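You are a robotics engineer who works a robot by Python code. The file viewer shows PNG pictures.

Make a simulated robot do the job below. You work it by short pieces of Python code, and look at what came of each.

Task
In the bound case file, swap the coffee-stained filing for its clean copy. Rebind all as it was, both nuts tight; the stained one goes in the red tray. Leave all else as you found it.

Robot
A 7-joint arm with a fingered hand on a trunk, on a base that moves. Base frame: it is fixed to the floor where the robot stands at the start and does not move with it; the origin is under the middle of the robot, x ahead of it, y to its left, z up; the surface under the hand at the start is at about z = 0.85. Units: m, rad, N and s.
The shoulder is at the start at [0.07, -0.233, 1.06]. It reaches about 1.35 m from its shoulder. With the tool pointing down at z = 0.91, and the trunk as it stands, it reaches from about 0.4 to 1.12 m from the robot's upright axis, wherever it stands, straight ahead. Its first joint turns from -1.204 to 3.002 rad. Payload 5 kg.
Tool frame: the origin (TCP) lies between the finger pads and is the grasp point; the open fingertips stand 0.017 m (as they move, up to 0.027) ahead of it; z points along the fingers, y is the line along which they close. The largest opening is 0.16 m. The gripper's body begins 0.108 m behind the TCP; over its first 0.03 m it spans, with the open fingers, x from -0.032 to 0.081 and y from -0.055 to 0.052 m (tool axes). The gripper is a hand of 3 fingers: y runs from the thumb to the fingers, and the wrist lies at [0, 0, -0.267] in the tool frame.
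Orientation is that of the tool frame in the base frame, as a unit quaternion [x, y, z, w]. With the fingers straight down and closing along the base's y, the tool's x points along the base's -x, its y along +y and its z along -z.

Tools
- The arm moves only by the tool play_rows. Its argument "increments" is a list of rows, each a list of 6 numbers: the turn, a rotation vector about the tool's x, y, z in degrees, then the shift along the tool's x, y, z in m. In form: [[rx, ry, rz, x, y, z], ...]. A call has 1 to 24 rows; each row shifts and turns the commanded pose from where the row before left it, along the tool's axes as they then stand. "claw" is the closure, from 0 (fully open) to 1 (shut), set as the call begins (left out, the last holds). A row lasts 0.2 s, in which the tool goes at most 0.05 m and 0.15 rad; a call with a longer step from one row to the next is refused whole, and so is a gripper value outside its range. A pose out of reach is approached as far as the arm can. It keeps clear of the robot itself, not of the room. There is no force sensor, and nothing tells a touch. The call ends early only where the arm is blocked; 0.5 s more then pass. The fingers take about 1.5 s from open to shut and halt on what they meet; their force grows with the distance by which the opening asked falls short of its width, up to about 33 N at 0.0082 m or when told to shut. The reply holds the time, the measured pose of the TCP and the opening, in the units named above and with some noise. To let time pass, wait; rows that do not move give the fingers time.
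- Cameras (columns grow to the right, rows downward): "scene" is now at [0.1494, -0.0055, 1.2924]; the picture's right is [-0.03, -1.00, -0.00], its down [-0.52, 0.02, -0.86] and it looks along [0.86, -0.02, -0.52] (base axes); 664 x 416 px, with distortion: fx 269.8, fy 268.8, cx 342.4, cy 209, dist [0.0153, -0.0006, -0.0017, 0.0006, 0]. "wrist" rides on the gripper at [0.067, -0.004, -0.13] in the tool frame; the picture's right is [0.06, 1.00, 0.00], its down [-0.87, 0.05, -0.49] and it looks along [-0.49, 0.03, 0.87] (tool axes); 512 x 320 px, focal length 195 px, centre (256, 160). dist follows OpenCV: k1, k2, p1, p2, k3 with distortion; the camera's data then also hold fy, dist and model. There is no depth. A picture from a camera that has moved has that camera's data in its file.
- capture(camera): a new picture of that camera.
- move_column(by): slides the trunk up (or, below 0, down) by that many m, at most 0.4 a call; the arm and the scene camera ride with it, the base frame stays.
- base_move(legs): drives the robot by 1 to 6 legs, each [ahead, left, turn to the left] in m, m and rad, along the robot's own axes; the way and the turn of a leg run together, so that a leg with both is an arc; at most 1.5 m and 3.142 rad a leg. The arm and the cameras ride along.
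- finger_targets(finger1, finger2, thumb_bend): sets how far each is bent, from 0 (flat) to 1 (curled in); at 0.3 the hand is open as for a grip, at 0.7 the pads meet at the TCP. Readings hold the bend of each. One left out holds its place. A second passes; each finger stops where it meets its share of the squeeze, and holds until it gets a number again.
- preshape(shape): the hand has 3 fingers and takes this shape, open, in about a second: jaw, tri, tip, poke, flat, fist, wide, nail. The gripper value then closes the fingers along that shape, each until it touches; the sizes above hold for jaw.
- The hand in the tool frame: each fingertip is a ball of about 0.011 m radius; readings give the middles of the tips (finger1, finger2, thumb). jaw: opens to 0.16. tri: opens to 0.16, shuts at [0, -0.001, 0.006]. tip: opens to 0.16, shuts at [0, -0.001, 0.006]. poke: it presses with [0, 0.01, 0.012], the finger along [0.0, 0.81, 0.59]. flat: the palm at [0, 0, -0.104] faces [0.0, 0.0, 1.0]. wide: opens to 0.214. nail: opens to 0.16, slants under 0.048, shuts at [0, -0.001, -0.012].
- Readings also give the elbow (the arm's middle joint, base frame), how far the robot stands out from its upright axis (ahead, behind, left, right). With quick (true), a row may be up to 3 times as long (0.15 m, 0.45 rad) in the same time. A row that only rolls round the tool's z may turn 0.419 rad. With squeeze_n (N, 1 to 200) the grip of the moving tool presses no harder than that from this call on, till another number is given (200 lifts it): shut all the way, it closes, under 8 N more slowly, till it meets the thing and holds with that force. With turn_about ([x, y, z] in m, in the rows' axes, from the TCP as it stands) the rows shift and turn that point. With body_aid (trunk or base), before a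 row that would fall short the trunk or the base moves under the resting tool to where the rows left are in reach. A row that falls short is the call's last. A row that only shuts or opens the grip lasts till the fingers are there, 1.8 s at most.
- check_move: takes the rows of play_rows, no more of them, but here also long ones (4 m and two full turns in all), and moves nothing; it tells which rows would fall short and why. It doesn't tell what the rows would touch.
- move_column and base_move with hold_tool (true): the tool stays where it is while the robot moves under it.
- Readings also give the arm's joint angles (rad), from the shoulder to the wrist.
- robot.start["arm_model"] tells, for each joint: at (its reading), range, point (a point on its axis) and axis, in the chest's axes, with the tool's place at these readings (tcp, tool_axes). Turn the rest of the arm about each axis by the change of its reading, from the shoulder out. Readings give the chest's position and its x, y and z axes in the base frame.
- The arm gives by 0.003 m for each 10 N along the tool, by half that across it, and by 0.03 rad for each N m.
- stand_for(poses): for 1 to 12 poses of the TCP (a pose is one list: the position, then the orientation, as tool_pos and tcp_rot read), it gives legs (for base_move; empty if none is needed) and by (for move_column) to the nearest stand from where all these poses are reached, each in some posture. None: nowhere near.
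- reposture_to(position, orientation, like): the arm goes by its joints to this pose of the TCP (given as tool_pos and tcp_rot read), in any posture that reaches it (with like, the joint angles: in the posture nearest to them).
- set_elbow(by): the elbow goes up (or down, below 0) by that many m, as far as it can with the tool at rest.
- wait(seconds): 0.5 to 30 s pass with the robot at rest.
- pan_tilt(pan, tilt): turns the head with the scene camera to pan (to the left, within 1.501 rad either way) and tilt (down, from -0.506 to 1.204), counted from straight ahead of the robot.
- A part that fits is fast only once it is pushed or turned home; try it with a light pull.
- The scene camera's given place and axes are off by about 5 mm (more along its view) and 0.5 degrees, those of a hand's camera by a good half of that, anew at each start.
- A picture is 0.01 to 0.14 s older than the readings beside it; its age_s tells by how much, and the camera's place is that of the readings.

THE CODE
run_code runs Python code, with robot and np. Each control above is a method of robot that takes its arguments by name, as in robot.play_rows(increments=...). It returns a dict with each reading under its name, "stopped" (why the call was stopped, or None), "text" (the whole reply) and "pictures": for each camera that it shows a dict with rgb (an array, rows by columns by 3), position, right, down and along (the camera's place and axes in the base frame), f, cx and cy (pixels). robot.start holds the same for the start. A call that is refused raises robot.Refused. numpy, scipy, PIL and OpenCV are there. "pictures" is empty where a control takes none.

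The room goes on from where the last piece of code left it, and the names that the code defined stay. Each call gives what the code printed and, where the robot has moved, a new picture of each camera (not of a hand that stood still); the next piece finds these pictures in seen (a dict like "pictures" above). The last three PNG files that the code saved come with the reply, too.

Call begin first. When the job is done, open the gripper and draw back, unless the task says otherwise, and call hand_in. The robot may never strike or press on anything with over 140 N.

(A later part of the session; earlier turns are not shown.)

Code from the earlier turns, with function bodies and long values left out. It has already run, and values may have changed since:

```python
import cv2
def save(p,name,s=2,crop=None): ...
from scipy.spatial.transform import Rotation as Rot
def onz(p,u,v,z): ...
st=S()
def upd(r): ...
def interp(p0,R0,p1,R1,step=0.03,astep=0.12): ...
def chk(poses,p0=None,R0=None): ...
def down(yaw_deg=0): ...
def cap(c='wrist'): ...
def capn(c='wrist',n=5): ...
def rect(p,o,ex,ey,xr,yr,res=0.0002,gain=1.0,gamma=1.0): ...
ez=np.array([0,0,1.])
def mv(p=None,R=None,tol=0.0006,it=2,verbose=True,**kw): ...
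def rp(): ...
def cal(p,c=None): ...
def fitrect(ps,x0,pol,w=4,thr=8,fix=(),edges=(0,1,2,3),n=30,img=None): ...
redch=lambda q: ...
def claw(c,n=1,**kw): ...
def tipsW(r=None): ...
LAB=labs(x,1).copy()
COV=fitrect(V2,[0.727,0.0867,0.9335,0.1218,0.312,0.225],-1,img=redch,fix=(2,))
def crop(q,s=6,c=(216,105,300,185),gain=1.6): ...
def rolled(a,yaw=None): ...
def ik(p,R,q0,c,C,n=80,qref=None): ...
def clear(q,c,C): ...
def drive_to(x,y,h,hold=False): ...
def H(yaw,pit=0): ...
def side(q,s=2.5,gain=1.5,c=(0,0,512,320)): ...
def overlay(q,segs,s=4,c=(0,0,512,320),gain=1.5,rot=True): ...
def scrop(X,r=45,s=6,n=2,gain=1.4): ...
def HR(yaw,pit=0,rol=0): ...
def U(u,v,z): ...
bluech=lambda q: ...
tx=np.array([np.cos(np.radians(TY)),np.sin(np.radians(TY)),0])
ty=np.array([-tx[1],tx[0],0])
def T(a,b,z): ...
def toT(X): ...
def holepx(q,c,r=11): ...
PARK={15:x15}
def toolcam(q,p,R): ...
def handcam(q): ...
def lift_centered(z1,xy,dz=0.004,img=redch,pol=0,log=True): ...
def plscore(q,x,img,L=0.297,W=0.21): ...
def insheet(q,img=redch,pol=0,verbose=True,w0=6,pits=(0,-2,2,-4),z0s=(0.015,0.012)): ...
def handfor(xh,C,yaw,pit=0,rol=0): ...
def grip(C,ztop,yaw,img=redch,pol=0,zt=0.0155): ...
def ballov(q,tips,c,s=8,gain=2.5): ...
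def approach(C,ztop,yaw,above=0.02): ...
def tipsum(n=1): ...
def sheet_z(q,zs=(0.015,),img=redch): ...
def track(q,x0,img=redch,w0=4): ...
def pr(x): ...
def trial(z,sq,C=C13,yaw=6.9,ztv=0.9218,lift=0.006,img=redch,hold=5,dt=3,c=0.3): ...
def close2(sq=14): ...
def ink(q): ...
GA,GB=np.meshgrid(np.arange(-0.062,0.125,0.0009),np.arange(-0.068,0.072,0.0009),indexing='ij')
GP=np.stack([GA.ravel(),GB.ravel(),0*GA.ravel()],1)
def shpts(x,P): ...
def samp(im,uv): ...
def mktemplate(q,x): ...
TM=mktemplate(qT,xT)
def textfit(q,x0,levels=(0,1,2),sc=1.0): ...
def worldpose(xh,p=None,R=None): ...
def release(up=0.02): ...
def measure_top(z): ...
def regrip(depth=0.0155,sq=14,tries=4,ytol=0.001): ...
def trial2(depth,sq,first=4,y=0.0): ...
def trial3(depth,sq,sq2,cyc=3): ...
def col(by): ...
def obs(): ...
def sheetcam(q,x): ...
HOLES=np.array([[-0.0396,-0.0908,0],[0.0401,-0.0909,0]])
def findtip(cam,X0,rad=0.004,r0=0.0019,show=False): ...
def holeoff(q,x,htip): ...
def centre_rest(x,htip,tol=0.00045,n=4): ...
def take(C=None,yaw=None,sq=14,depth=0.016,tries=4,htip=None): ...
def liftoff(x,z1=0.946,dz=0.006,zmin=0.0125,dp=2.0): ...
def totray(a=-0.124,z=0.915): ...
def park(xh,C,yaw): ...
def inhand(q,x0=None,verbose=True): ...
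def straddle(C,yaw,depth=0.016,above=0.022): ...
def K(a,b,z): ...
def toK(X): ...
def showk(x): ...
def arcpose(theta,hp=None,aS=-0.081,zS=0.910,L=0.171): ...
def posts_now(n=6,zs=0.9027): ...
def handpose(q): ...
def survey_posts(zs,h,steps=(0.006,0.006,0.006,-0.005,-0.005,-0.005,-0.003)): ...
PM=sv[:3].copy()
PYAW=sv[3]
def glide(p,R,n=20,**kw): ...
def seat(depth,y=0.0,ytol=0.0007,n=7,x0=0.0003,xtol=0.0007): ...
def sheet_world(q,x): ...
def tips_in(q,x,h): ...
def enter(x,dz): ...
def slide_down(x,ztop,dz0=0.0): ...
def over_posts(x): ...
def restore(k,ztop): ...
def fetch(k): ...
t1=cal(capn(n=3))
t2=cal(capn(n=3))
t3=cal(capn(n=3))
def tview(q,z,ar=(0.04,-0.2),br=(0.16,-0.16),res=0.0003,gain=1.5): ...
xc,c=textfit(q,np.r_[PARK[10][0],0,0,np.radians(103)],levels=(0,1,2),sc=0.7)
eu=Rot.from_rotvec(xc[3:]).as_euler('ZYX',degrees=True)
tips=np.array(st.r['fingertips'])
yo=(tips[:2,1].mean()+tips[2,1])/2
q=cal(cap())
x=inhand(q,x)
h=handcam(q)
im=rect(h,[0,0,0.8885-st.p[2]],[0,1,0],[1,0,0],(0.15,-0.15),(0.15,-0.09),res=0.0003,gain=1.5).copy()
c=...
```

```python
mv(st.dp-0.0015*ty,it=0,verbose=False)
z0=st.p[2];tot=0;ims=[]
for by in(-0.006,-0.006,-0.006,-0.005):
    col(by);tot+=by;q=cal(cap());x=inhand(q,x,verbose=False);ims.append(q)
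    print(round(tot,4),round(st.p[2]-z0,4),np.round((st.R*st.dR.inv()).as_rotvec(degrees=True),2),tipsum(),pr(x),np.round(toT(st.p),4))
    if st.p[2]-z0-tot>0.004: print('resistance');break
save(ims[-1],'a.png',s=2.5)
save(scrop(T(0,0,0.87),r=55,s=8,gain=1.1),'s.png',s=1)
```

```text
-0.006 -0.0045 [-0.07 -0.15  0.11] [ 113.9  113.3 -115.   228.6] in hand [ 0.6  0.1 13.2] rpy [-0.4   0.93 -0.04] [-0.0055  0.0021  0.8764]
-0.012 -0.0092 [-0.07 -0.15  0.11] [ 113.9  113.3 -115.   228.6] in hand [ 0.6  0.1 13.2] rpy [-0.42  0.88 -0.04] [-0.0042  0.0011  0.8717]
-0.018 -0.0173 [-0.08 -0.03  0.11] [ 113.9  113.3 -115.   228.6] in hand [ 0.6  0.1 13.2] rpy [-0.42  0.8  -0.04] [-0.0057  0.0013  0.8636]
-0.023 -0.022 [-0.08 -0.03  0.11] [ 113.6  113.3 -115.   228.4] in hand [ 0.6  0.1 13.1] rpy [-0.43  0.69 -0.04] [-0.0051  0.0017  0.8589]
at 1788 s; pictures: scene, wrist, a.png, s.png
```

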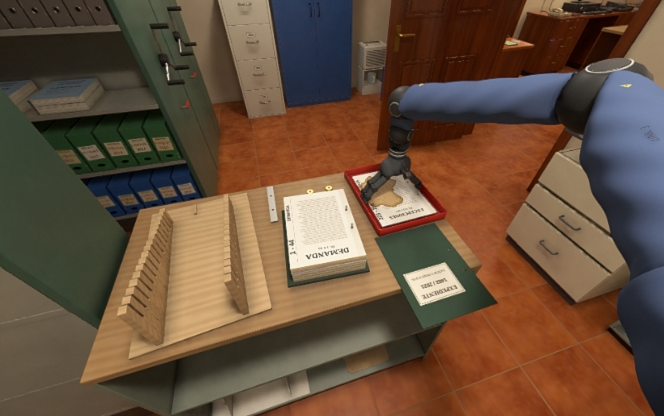

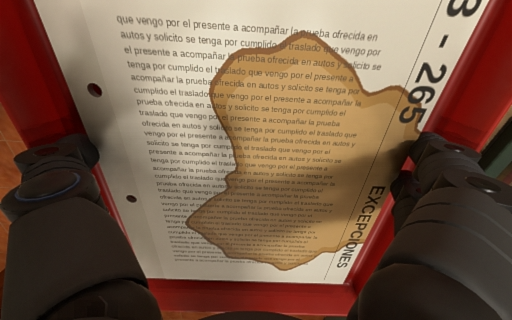

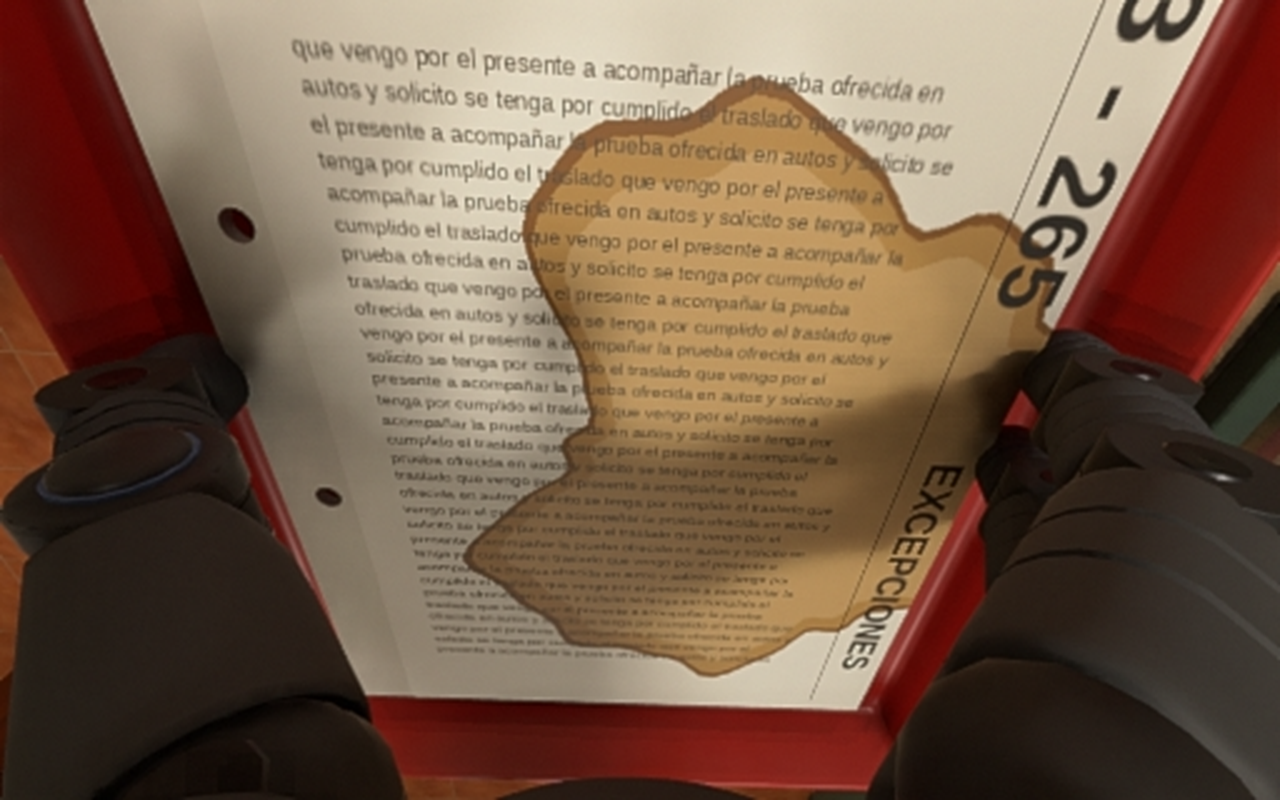

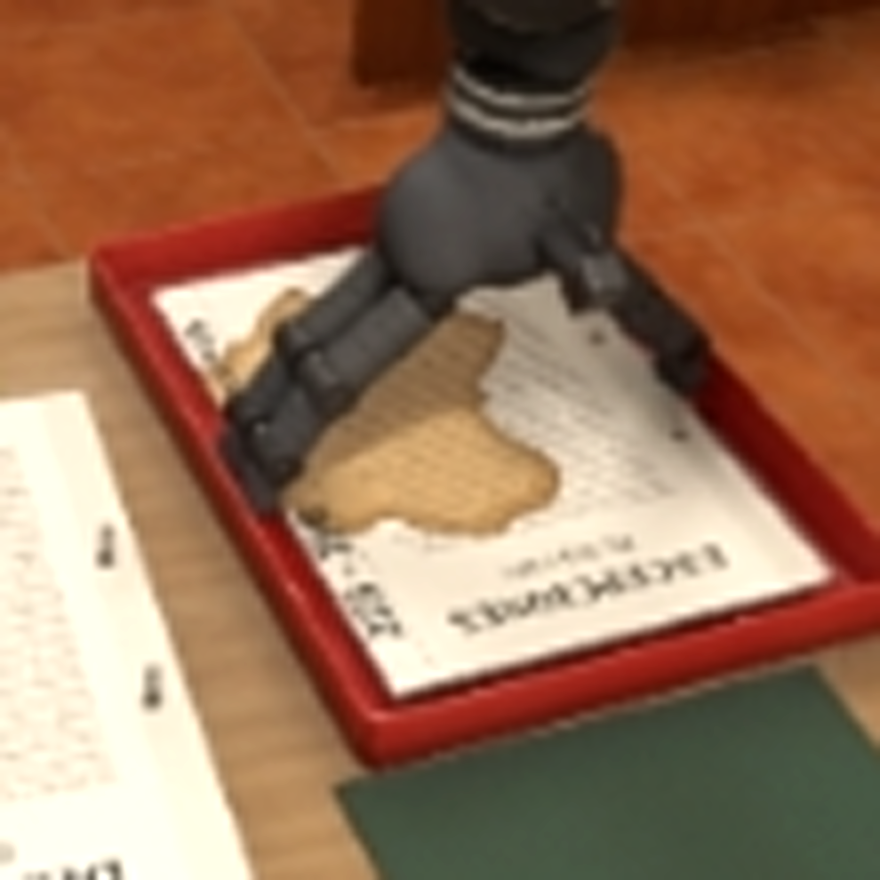

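```python
col(-0.002)
claw(0.025,n=4);q=cal(cap());x=inhand(q,x);print(tipsum(),worldpose(x))
if x[2]>0.009: claw(0.01,n=4);q=cal(cap());x=inhand(q,x);print(tipsum(),worldpose(x))
for by in(0.005,0.01,0.02,0.03):
    col(by);q=cal(cap());x=inhand(q,x-[0,0,by,0,0,0],verbose=False);W=worldpose(x);print(np.round(toT(W[0]),4),np.round(W[1],1))
mv(T(-0.06,0,1.02),it=0,verbose=False)
q=cal(capn(n=2));save(q,'a.png',s=2.5)
```

```text
wide 0.2078 [0.11, 0.12, 0.0] [[0.0147, 0.1156, -0.0102], [-0.0151, 0.1139, -0.0087], [-0.0007, -0.1165, -0.0115]]
in hand [0.9 2.2 4.2] rpy [-0.13  0.    0.03] corr 0.81
[ 115.6  113.9 -116.5  231.2] (array([ 0.9111, -0.1767,  0.8611]), array([13.2411, -0.0084, -0.0132]))
[-0.0043  0.004   0.8601] [13.2  0.  -0.1]
[-0.0051  0.0042  0.8608] [13.2 -0.  -0.1]
[-0.0048  0.0035  0.8614] [13.2 -0.1 -0.1]
[-0.0053  0.0038  0.8607] [13.2  0.  -0.1]
at 1796 s; pictures: scene, wrist, a.png
```

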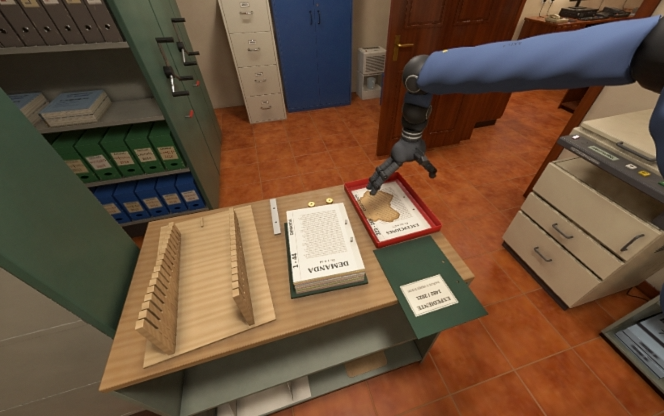

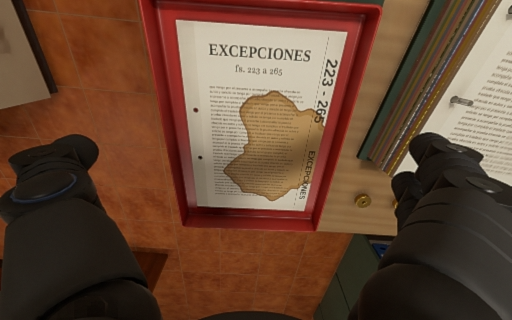

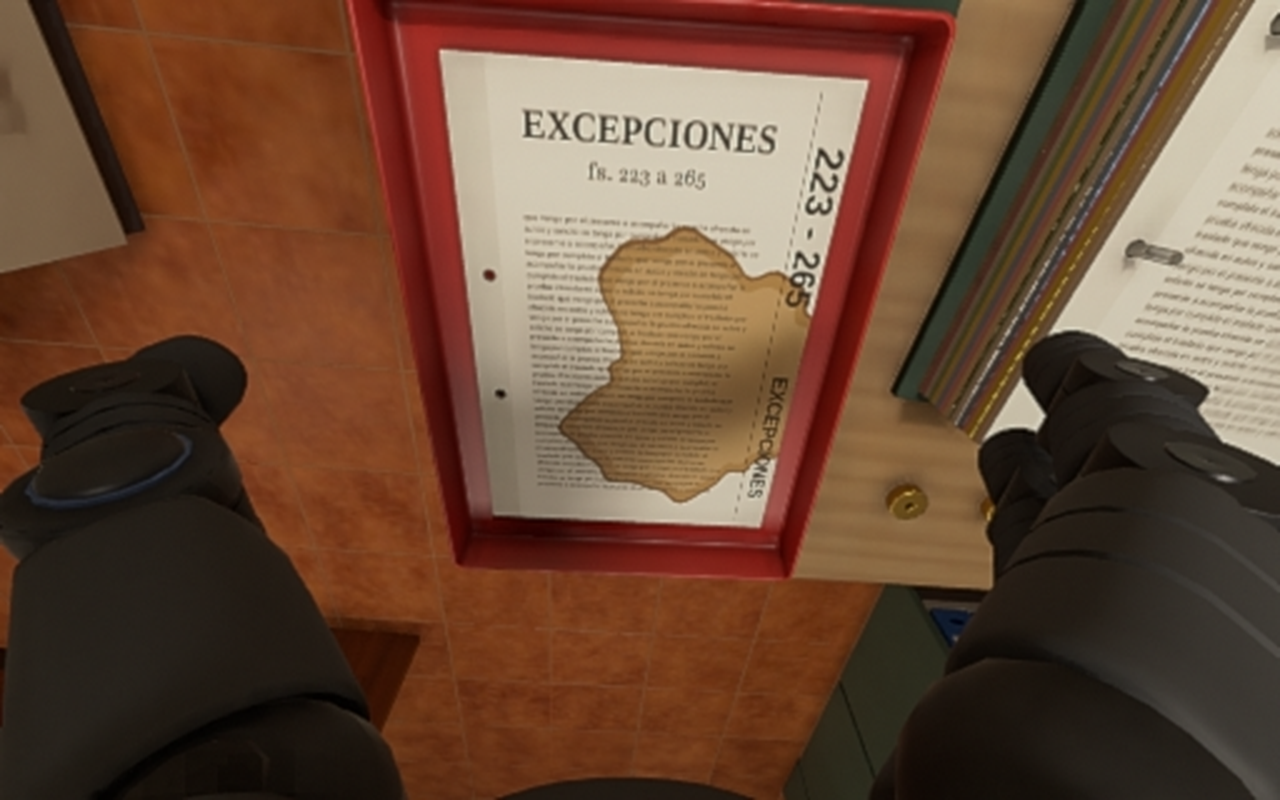

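```python
upd(robot.finger_targets(finger1=0,finger2=0))
mv(U(0.50,-0.335,0.97),rolled(0.0,11.5),it=0,step=0.03,verbose=False)
ca=cal(capn(n=3));pa=handpose(ca)
mv(U(0.527,-0.335,0.90),rolled(0.0,11.5),it=0,step=0.02)
cb=cal(capn(n=3));pb=handpose(cb)
mv(U(0.527,-0.335,0.97),it=0,step=0.03,verbose=False)
save(ca,'a.png',s=2.5);save(cb,'b.png',s=2.5)
print(COV,LAB)
```

```text
t 1801.4 p [ 0.5815 -0.2265  0.8985] err [-1.7 -3.3 -1.5] rerr [-0.13  0.1   0.21] off [-0.5 -4.5 -5.3] gap 0.2286 q [1.681, 0.942, -2.105, 2.14, -1.161, -0.183, 0.934]
[0.7274 0.0871 0.9335 0.122  0.3111 0.2257] [0.6756 0.0988 0.9344 0.1217 0.1004 0.1406]
at 1802 s; pictures: scene, wrist, a.png, b.png
```

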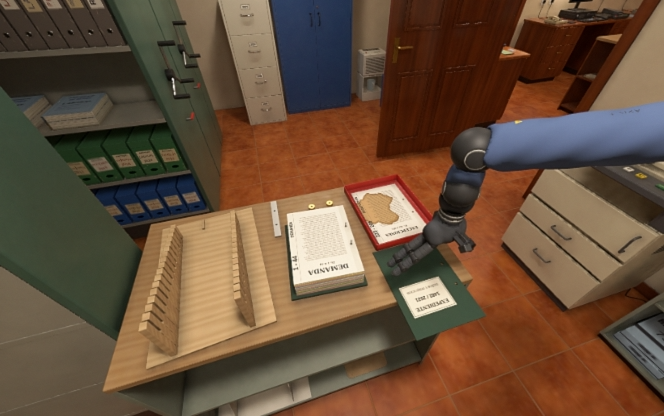

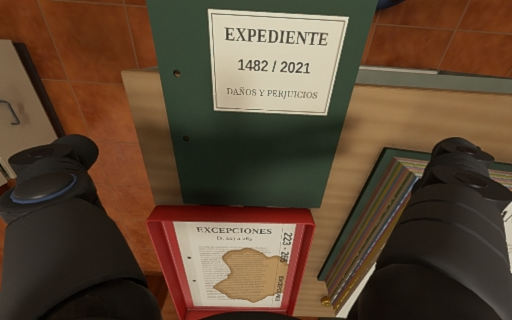

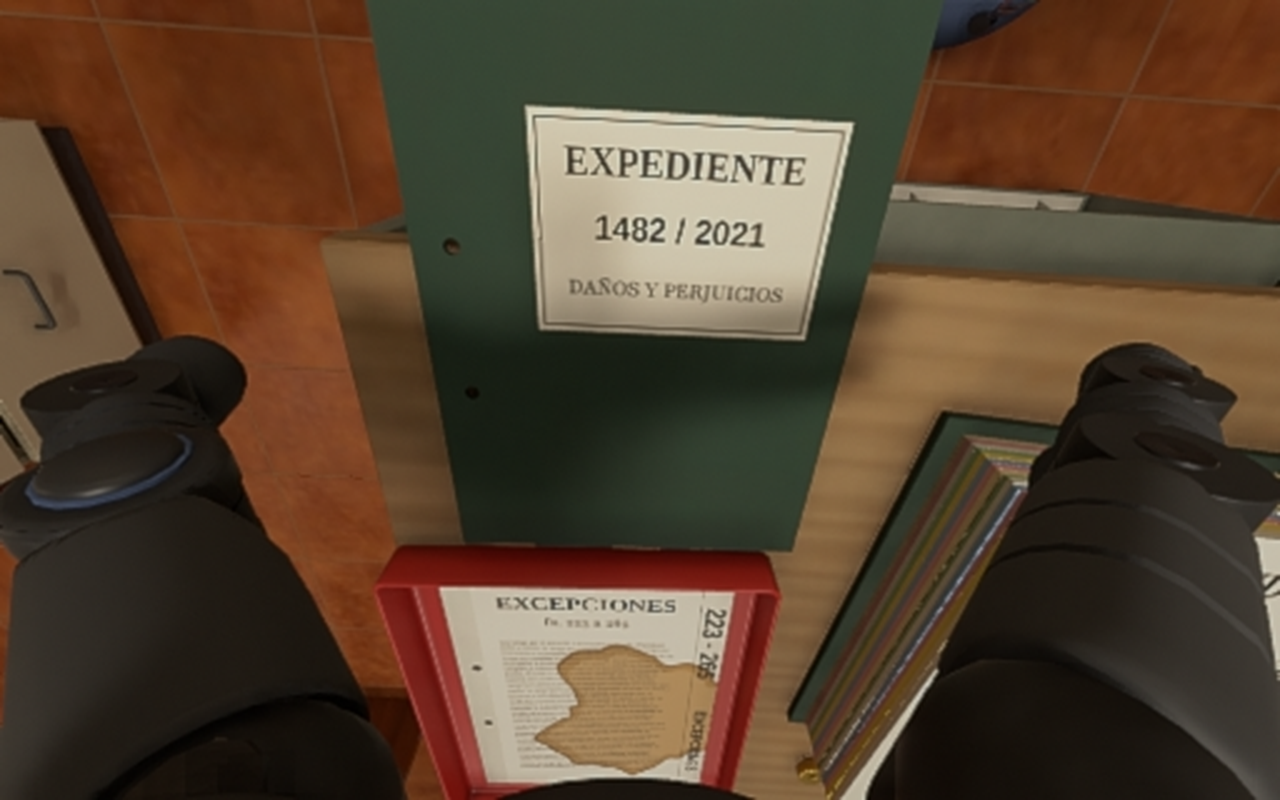

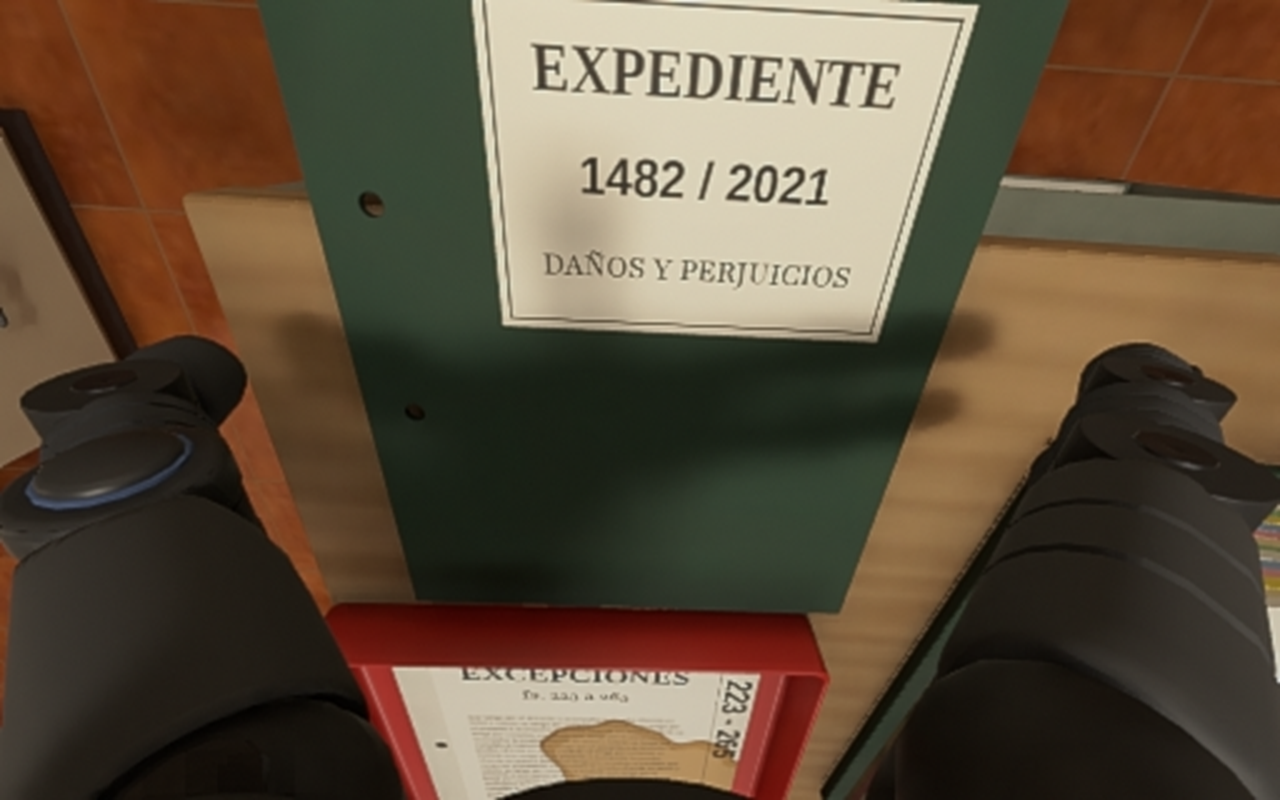

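```python
gch=lambda q:q.get('f32',q['rgb'].astype(np.float32))[...,1]
x0=np.r_[U(0.527-0.05,-0.335+0.018,0.857),np.radians(11.5),0.1004,0.1406]
xl=fitrect([ca,cb],x0,1,w=8,img=gch)
xla=fitrect([ca],xl,1,w=4,img=gch,fix=(4,5));xlb=fitrect([cb],xl,1,w=4,img=gch,fix=(4,5))
def labcam(q,xl):
    d=dict(q);Ri=Rot.from_euler('z',xl[3]).inv();d['position']=Ri.apply(np.array(q['position'])-xl[:3])
    for k in('right','down','along'): d[k]=Ri.apply(q[k])
    return d
ims=[]
for q,xx in((ca,xla),(cb,xlb)):
    c=labcam(q,xx)
    xe=fitrect([c],np.r_[0.05,-0.018,0,0,0.311,0.2255],-1,w=5,img=redch,fix=(2,4),edges=(0,1,2),thr=4)
    ims.append(np.hstack([cv2.circle(rect(c,[a,-0.1116,0],[0,1,0],[1,0,0],(-0.01,0.01),(-0.01,0.01),res=0.00005,gain=3).copy(),(200,200),80,(0,255,255),1) for a in(0.0092,0.0892)]))
save(np.vstack(ims),'a.png',s=1)
```

```text
fit [ 0.5298 -0.2158  0.8615  0.2181  0.0984  0.1374] deg 12.49 med 0.1 214
fit [ 0.5298 -0.2159  0.8614  0.2188  0.0984  0.1374] deg 12.54 med 0.09 124
fit [ 0.5303 -0.2149  0.86    0.2169  0.0984  0.1374] deg 12.43 med 0.09 93
fit [ 0.0503 -0.0173  0.     -0.0002  0.311   0.2189] deg -0.01 med 0.1 86
fit [ 0.0493 -0.0173  0.     -0.0002  0.311   0.219 ] deg -0.01 med 0.11 81
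at 1802 s; pictures: a.png
```

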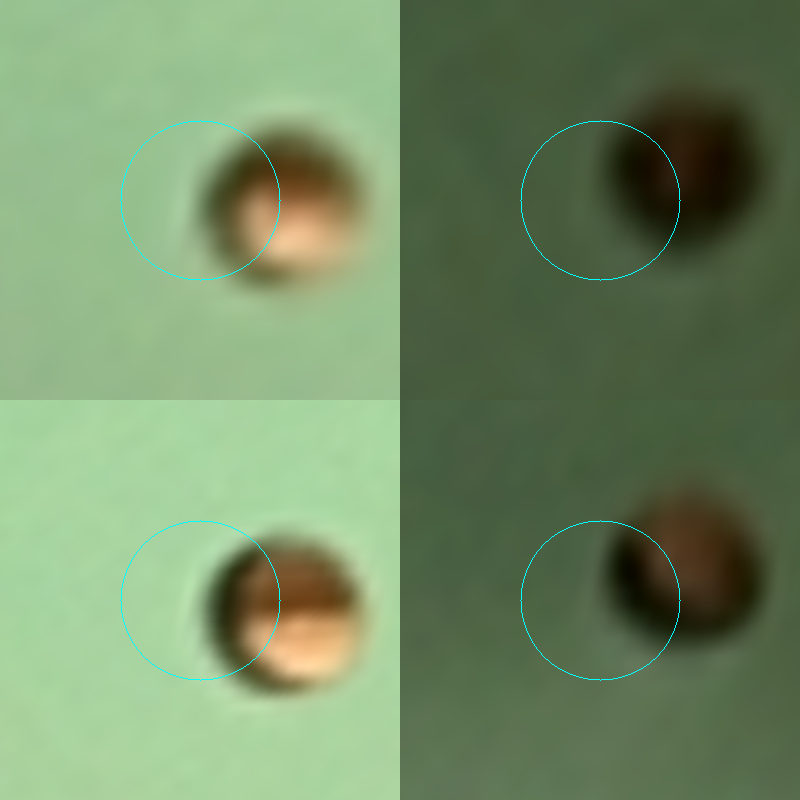

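```python
x1=np.r_[xl[:2],0.857,xl[3],0.1005,0.1404]
xla=fitrect([ca],x1,1,w=6,img=gch,fix=(4,5));xlb=fitrect([cb],x1,1,w=6,img=gch,fix=(4,5))
ims=[]
for q,xx in((ca,xla),(cb,xlb)):
    c=labcam(q,xx)
    xe=fitrect([c],np.r_[0.05,-0.018,0,0,0.311,0.2245],-1,w=5,img=redch,fix=(2,4),edges=(0,1,2),thr=4)
    ims.append(np.hstack([cv2.circle(rect(c,[a,-0.1098,0],[0,1,0],[1,0,0],(-0.01,0.01),(-0.01,0.01),res=0.00005,gain=3).copy(),(200,200),80,(0,255,255),1) for a in(0.010,0.0898)]))
save(np.vstack(ims),'a.png',s=1)
```

```text
fit [ 0.5306 -0.2153  0.8563  0.2189  0.1005  0.1404] deg 12.54 med 0.09 124
fit [ 0.5305 -0.2143  0.8564  0.2169  0.1005  0.1404] deg 12.43 med 0.09 93
fit [ 0.0484 -0.0176  0.     -0.0004  0.311   0.2236] deg -0.03 med 0.09 90
fit [ 0.0485 -0.0176  0.     -0.0004  0.311   0.2237] deg -0.02 med 0.1 82
at 1802 s; pictures: a.png
```

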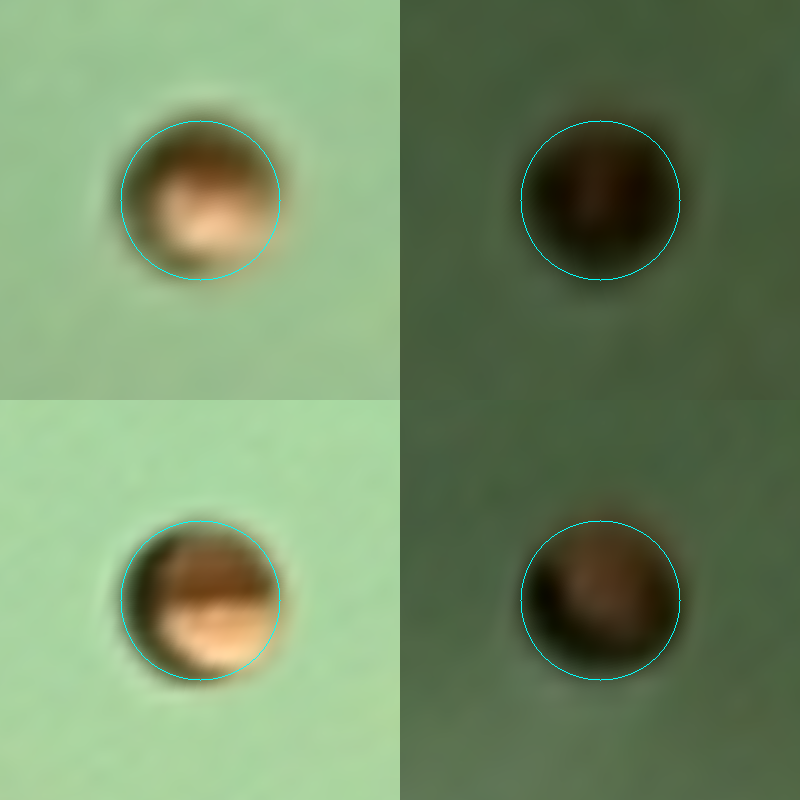

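```python
SHEET=dict(GA=GA,GP=GP,TM=TM,HOLES=HOLES)
def use(d): globals().update(d)
GA,GB=np.meshgrid(np.arange(-0.0965,-0.003,0.0006),np.arange(-0.049,0.0845,0.0006),indexing='ij');GP=np.stack([GA.ravel(),GB.ravel(),0*GA.ravel()],1)
def lab2cov(xl): return np.r_[xl[:3]+Rot.from_euler('z',xl[3]).apply([0.0497,-0.0176,0]),0,0,xl[3]]
TM=mktemplate(cb,lab2cov(xlb));HOLES=np.array([[-0.0397,-0.0922,0],[0.040,-0.0922,0]])
COVER=dict(GA=GA,GP=GP,TM=TM,HOLES=HOLES)
xx,c=textfit(ca,lab2cov(xla)+[0.002,0.001,0,0,0,0],sc=0.7);print(xx-lab2cov(xla),c)
XC=(lab2cov(xla)+lab2cov(xlb))/2;print(XC)
upd(robot.preshape(shape='jaw'));claw(0.75,squeeze_n=200)
col(1.36-st.r['chest position'][2])
mv(np.r_[0.6,0.0,1.15],down(115),it=0,step=0.035,astep=0.14)
drive_to(-0.07,0.343,-0.5);rp()
upd(robot.pan_tilt(pan=0.0,tilt=0.85))
```

```text
[-0.0002 -0.     -0.0009  0.      0.0077  0.0001] 0.9728758467637947
[ 0.5829 -0.2213  0.8563  0.      0.      0.2179]
jaw 0.0384 [0.6, 0.6, 0.6] [[0.015, 0.0292, 0.0069], [-0.0148, 0.0305, 0.0065], [0.0, -0.0321, 0.0054]]
t 1810.7 p [ 0.5994 -0.0004  1.1449] err [-0.6 -0.4 -5.1] rerr [-0.04  0.16  0.07] off [-0.5 -4.5 -5.3] gap 0.039 q [2.161, 0.538, -1.962, 2.194, -1.223, 0.361, -0.393]
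None {} [-0.0681, 0.3414, -0.509] [0.681, 0.28, 0.28, 0.585]
t 1814.6 p [ 0.4116 -0.0262  1.1449] err [0. 0. 0.] rerr [0. 0. 0.] off [0. 0. 0.] gap 0.039 q [2.161, 0.538, -1.962, 2.196, -1.223, 0.361, -0.393]
at 1816 s; pictures: scene, wrist
```

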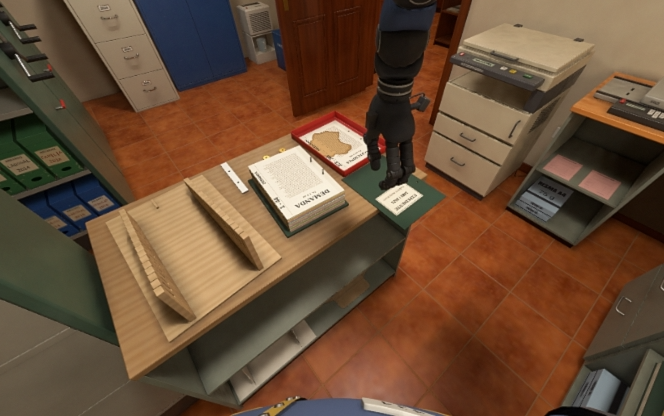

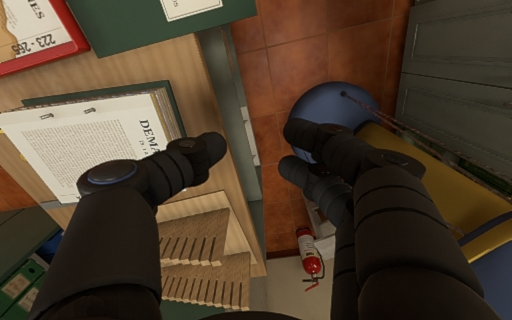

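```python
def PF(a,b,z): return np.r_[PM[:2],0]+Rot.from_euler('z',PYAW,degrees=True).apply([a,b,z])
def toPF(X): return Rot.from_euler('z',-PYAW,degrees=True).apply(np.array(X)-np.r_[PM[:2],0])
CY=12.5;cd=np.array([np.cos(np.radians(CY)),np.sin(np.radians(CY)),0]);E=np.r_[XC[:2],0]-0.1555*cd
path=[((0.52,0.03,1.08),down(97)),((0.52,0.04,1.05),H(7,45)),((0.50,-0.02,1.03),H(10,0)),(E-0.04*cd+0.98*ez,H(CY,0)),(E-0.04*cd+0.854*ez,H(CY,0)),(E+0.044*cd+0.854*ez,H(CY,0)),(E+0.03*cd+0.90*ez,H(CY,-8)),(E+0.03*cd+1.0*ez,H(CY,-8)),(PF(-0.1735,0.0917,1.0),H(7,-8)),(PF(-0.1735,0.0917,0.94),HR(7,0,-6)),(PF(-0.26,0.0917,0.94),HR(7,0,-6)),(PF(-0.26,0.0917,1.03),HR(7,20,0))]
chk(path)
c=np.array(st.r['chest position']);C=np.array(st.r['chest axes']).T;qq=np.array(st.r['joint angles']);pp,RR=st.p,st.R
for p,R in path:
    p=np.array(p)
    for a,b in interp(pp,RR,p,R,0.04,0.15): qq,e=ik(a,b,qq,c,C)
    pp,RR=p,R;print(np.round(p,3),np.round(qq,2),round(e,4),round(clear(qq,c,C),3))
print(HR(7,0,-6).apply([0,1,0]),HR(7,0,-6).apply([1,0,0]))
```

```text
every row is in reach
fingertips at the last pose, as now bent (base frame): [[0.465, 0.046, 1.001], [0.463, 0.076, 1.0], [0.484, 0.064, 1.059]]
[0.52 0.03 1.08] [ 2.03  0.33 -2.    1.96 -1.16  0.3  -0.6 ] 0.0 0.12
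[0.52 0.04 1.05] [ 1.85  0.62 -2.02  2.36 -0.74 -0.71 -0.69] 0.0 0.159
[ 0.5  -0.02  1.03] [ 1.06  0.96 -1.95  2.28  0.84 -0.38 -2.37] 0.0 0.155
[ 0.392 -0.264  0.98 ] [ 1.12  1.34 -2.01  2.04  0.71  0.17 -2.03] 0.0 0.089
[ 0.392 -0.264  0.854] [ 0.96  1.17 -2.05  1.82  0.9   0.23 -2.02] 0.0 0.065
[ 0.474 -0.245  0.854] [ 1.    1.06 -2.01  1.76  0.85  0.15 -2.  ] 0.0 0.099
[ 0.46  -0.248  0.9  ] [ 0.97  1.08 -1.99  1.78  0.97  0.22 -1.99] 0.0 0.088
[ 0.46  -0.248  1.   ] [ 1.09  1.19 -1.97  1.95  0.84  0.15 -2.01] 0.0 0.094
[0.555 0.074 1.   ] [ 0.9   0.67 -1.9   2.13  1.09 -0.36 -2.59] 0.0 0.094
[0.555 0.074 0.94 ] [ 0.91  0.67 -1.94  2.1   1.03 -0.45 -2.63] 0.0 0.057
[0.469 0.063 0.94 ] [ 0.84  0.77 -1.99  2.22  1.11 -0.36 -2.75] 0.0 0.12
[0.469 0.063 1.03 ] [ 1.17  0.84 -1.98  2.48  0.7  -0.95 -2.34] 0.0 0.177
[ 0.0127 -0.1037 -0.9945] [ 0.1212 -0.9871  0.1045]
at 1816 s; pictures: scene, wrist
```

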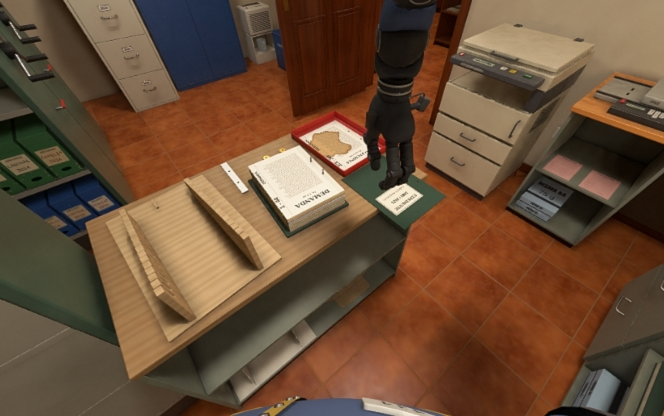

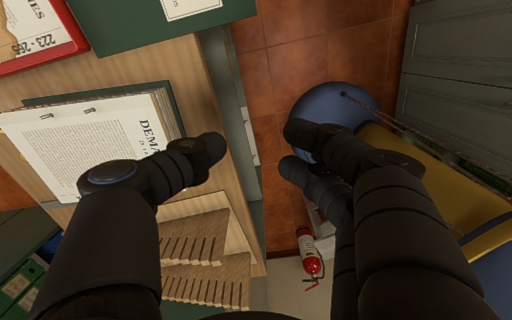

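```python
for p,R in path[:4]: mv(np.array(p),R,it=0,step=0.03,astep=0.12,verbose=False)
claw(0.72)
mv(E-0.035*cd+0.854*ez,H(CY,0),it=1,step=0.02)
q=cal(capn(n=2))
cs=shpts(XC,np.array([[-.1555,-.112,0],[.1555,-.112,0],[.1555,.112,0],[-.1555,.112,0]]))
save(overlay(q,[(cs[i],cs[(i+1)%4]) for i in range(4)],s=2.5,gain=1.6),'a.png',s=1)
save(scrop(E+0.85*ez,r=60,s=7),'s.png',s=1);print(tipsW())
```

```text
jaw 0.0437 [0.59, 0.59, 0.59] [[0.0144, 0.0318, 0.006], [-0.0147, 0.0324, 0.0066], [0.0001, -0.0335, 0.0053]]
t 1826.9 p [ 0.3962 -0.2626  0.8539] err [-0.7 -0.1 -0.1] rerr [ 0.13 -0.1   0.13] off [-0.9  1.2 -1.3] gap 0.0436 q [0.977, 1.166, -2.063, 1.826, 0.894, 0.216, -2.026]
[[ 0.4052 -0.2761  0.8209]
 [ 0.3995 -0.2467  0.8215]
 [ 0.4013 -0.2616  0.8874]]
at 1827 s; pictures: scene, wrist, a.png, s.png
```

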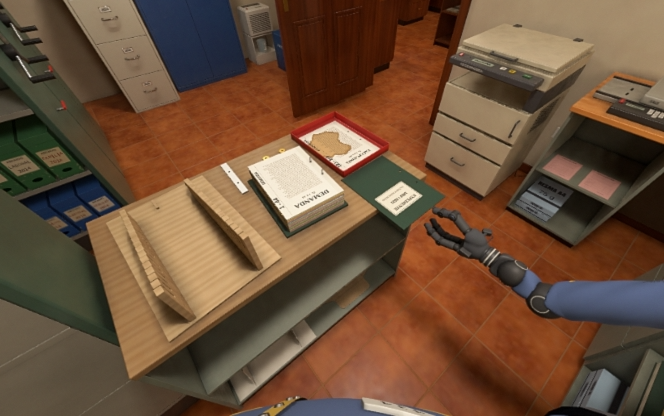

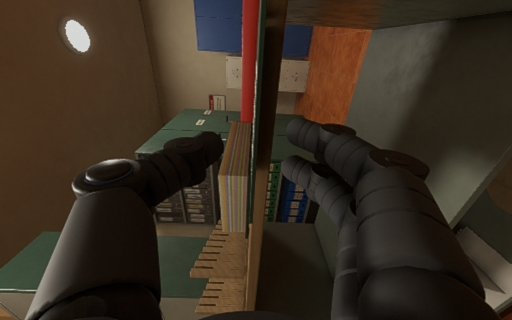

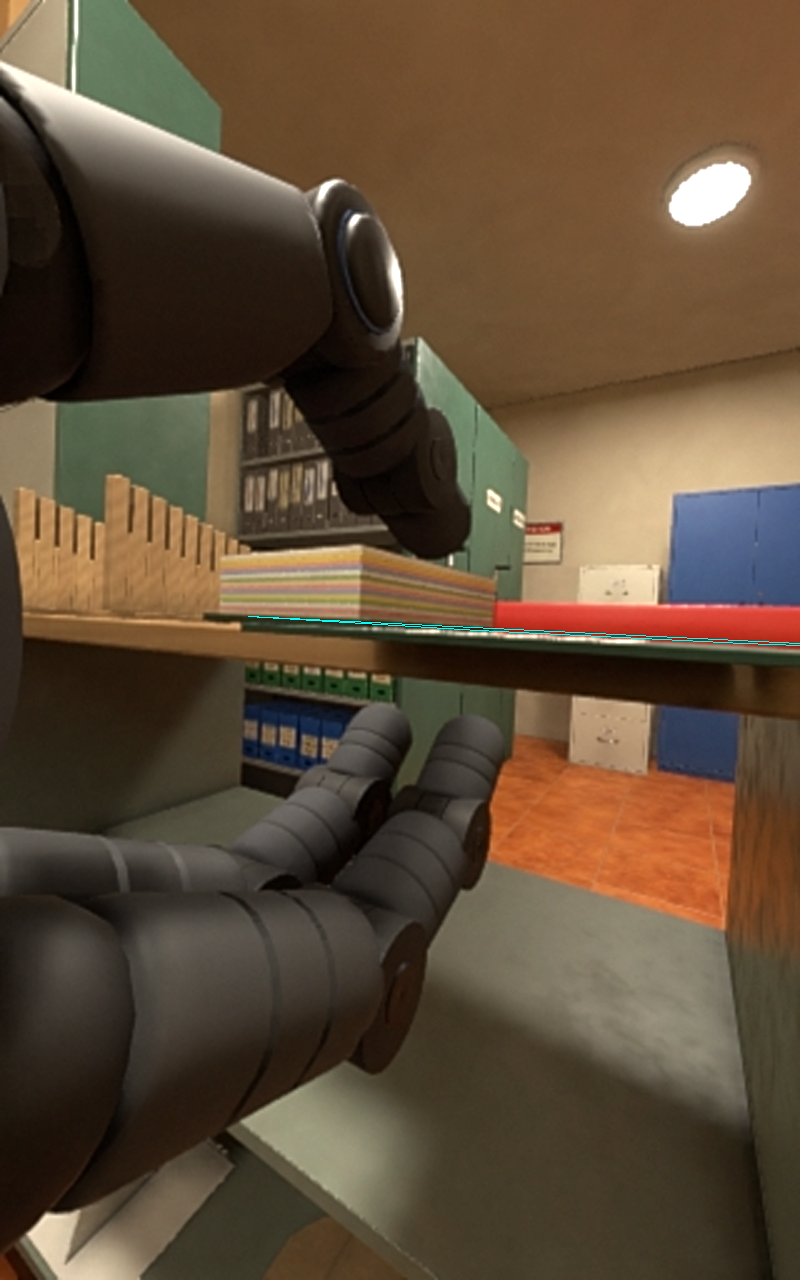

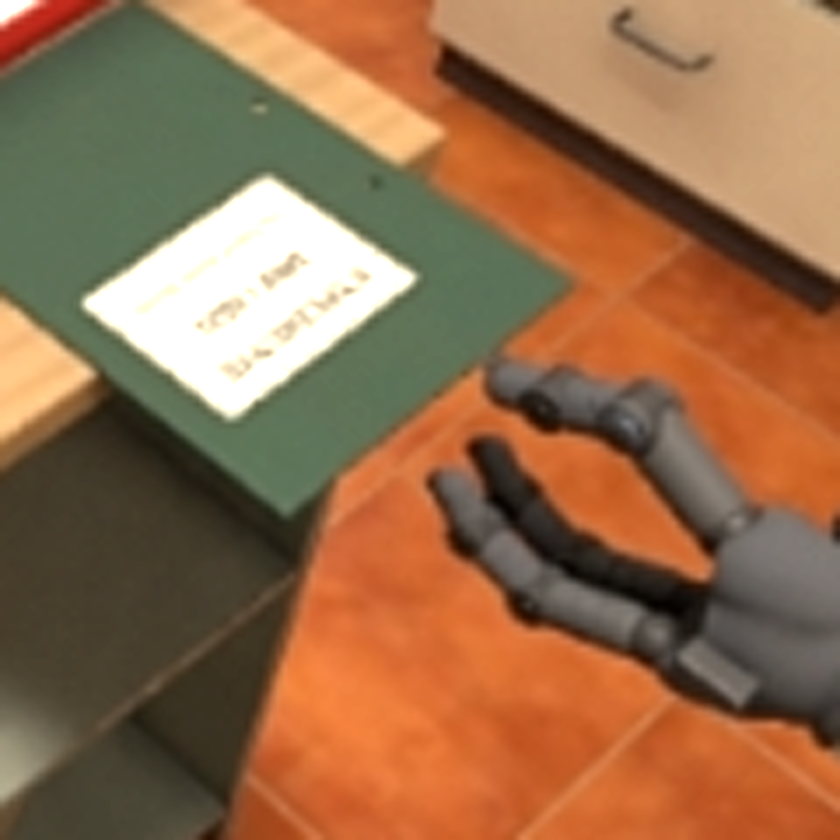

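```python
mv(E+0.044*cd+0.8555*ez,H(CY,0),it=0,step=0.012)
claw(0.88,n=1);claw(1.0,n=2,squeeze_n=8);claw(1.0,n=2,squeeze_n=200);rp()
mv(E+0.028*cd+0.862*ez,H(CY,-3),it=0,step=0.005,astep=0.02,verbose=False)
mv(E+0.028*cd+0.90*ez,H(CY,-8),it=0,step=0.008,astep=0.03)
q=cal(capn(n=2));save(side(q,s=2.5,gain=1.6),'a.png',s=1)
s_=capn('scene',2);save(crop(s_,s=5,c=(300,110,520,290),gain=1.2),'s.png',s=1)
```

```text
t 1828.8 p [ 0.4738 -0.2465  0.8556] err [-0.2 -1.1  0.1] rerr [ 0.13 -0.1   0.13] off [-0.9  1.2 -1.3] gap 0.0436 q [1.009, 1.063, -2.026, 1.777, 0.848, 0.14, -2.007]
jaw 0.0197 [0.65, 0.65, 0.65] [[0.0153, 0.0204, 0.0063], [-0.0142, 0.0199, 0.0057], [-0.0004, -0.0216, 0.0045]]
jaw 0.0008 [0.69, 0.69, 0.71] [[0.0151, 0.012, 0.0065], [-0.0151, 0.0122, 0.0078], [0.0, -0.0111, 0.0038]]
jaw 0.0014 [0.7, 0.7, 0.71] [[0.0146, 0.011, 0.0058], [-0.0147, 0.011, 0.0059], [0.0, -0.0091, 0.0025]]
t 1832.4 p [ 0.4739 -0.2466  0.8551] err [-0.1 -1.2 -0.4] rerr [0.2  0.25 0.13] off [-0.9  1.2 -1.3] gap 0.0014 q [1.011, 1.063, -2.026, 1.778, 0.845, 0.138, -2.007]
t 1835.1 p [ 0.4572 -0.2498  0.8989] err [-1.2 -1.  -1.1] rerr [-0.02  0.09 -0.01] off [-0.9  1.2 -1.3] gap 0.0014 q [0.983, 1.08, -2.009, 1.792, 0.974, 0.211, -2.004]
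at 1835 s; pictures: scene, wrist, a.png, s.png
```

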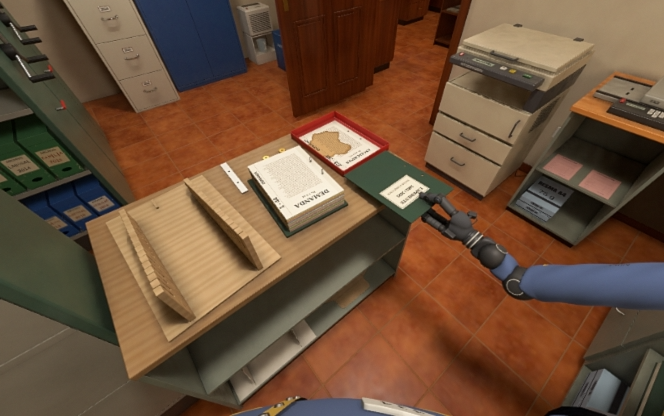

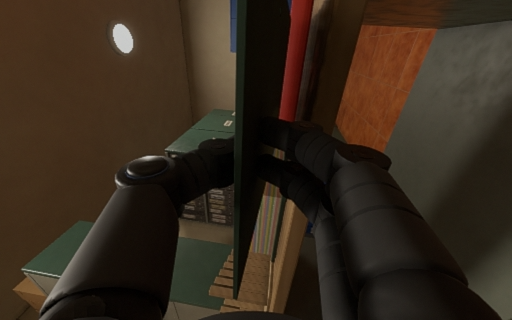

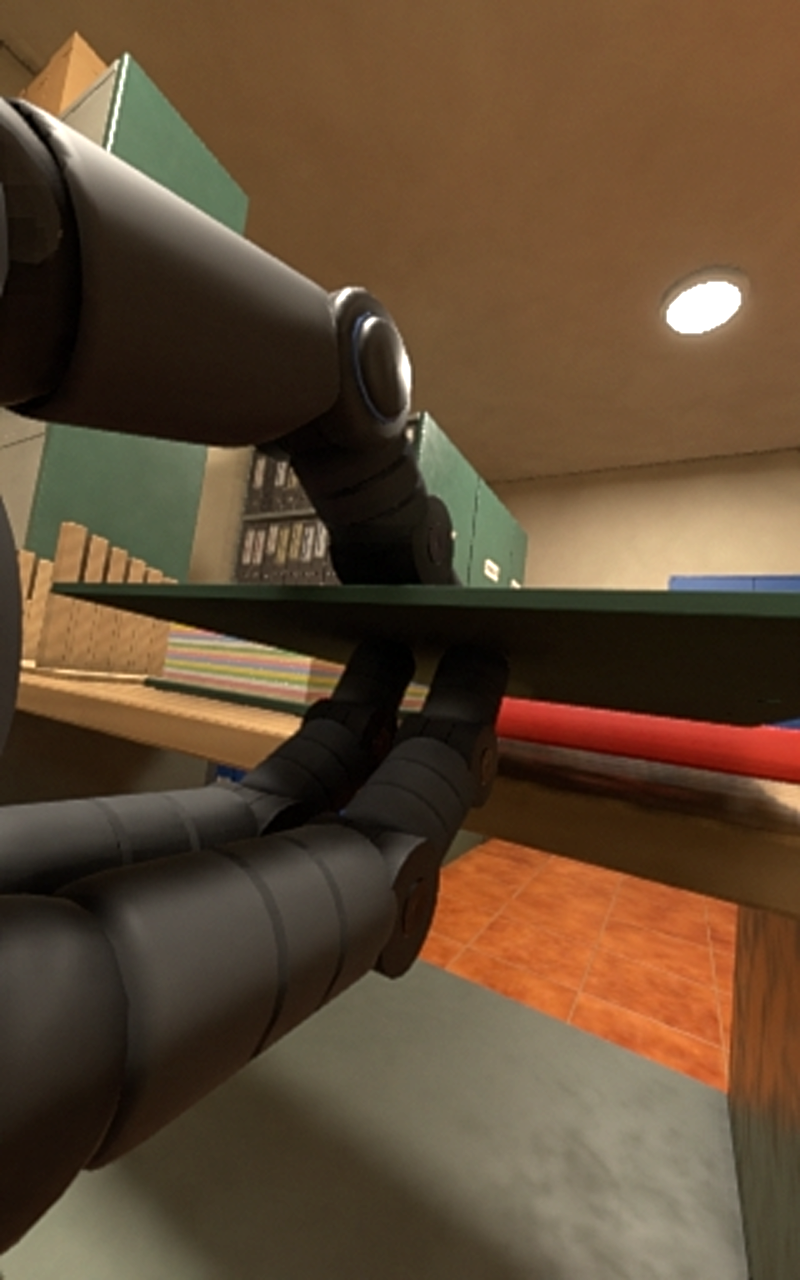

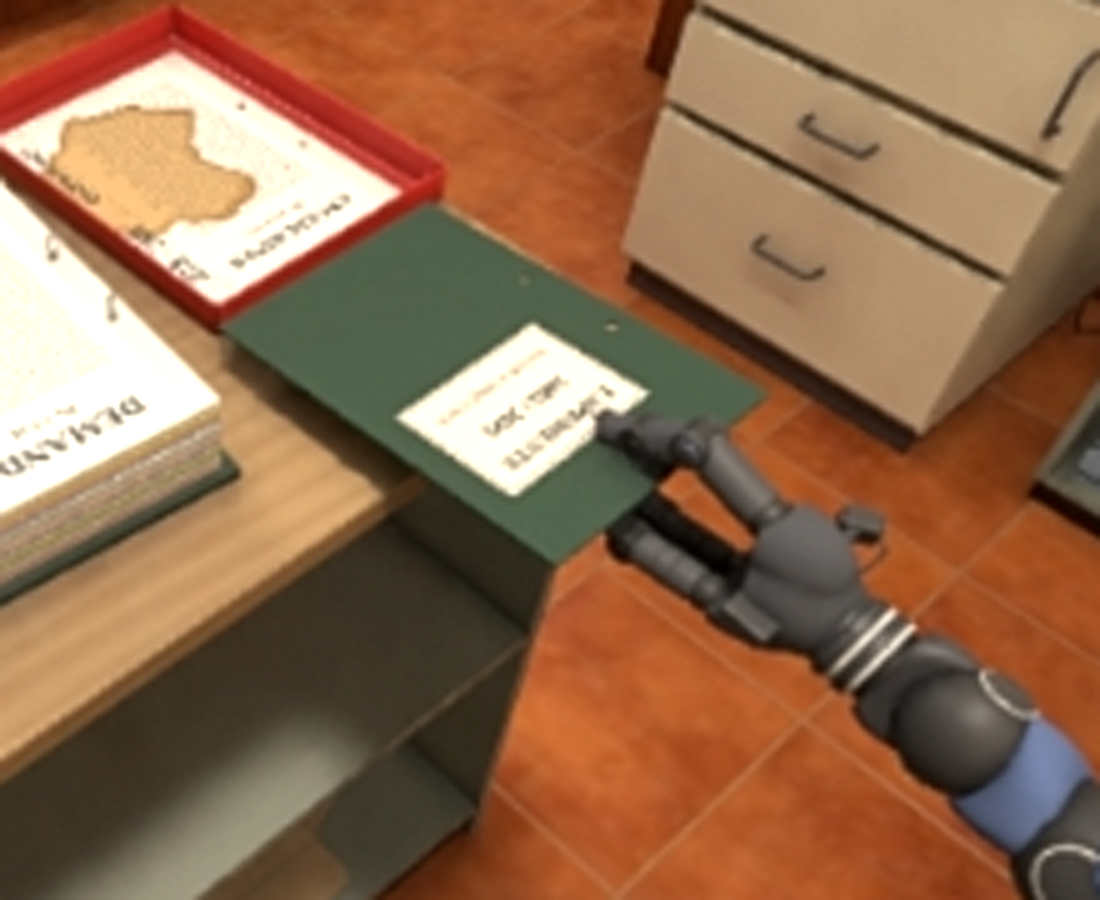

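```python
col(0.05);col(0.05)
glide(PF(-0.1735,0.0917,1.0),H(PYAW,-8),n=22);mv(it=1)
q=cal(capn(n=2));save(side(q,s=2.5,gain=1.6),'a.png',s=1)
s_=capn('scene',2);save(crop(s_,s=5,c=(200,130,420,310),gain=1.2),'s.png',s=1)
```

```text
t 1843.1 p [0.5551 0.0739 0.9999] err [ 0.2  0.4 -0.1] rerr [-0.03  0.07 -0.05] off [ 0.7  1.  -0.8] gap 0.0012 q [0.82, 0.618, -1.946, 1.953, 1.134, -0.237, -2.531]
at 1843 s; pictures: scene, wrist, a.png, s.png
```

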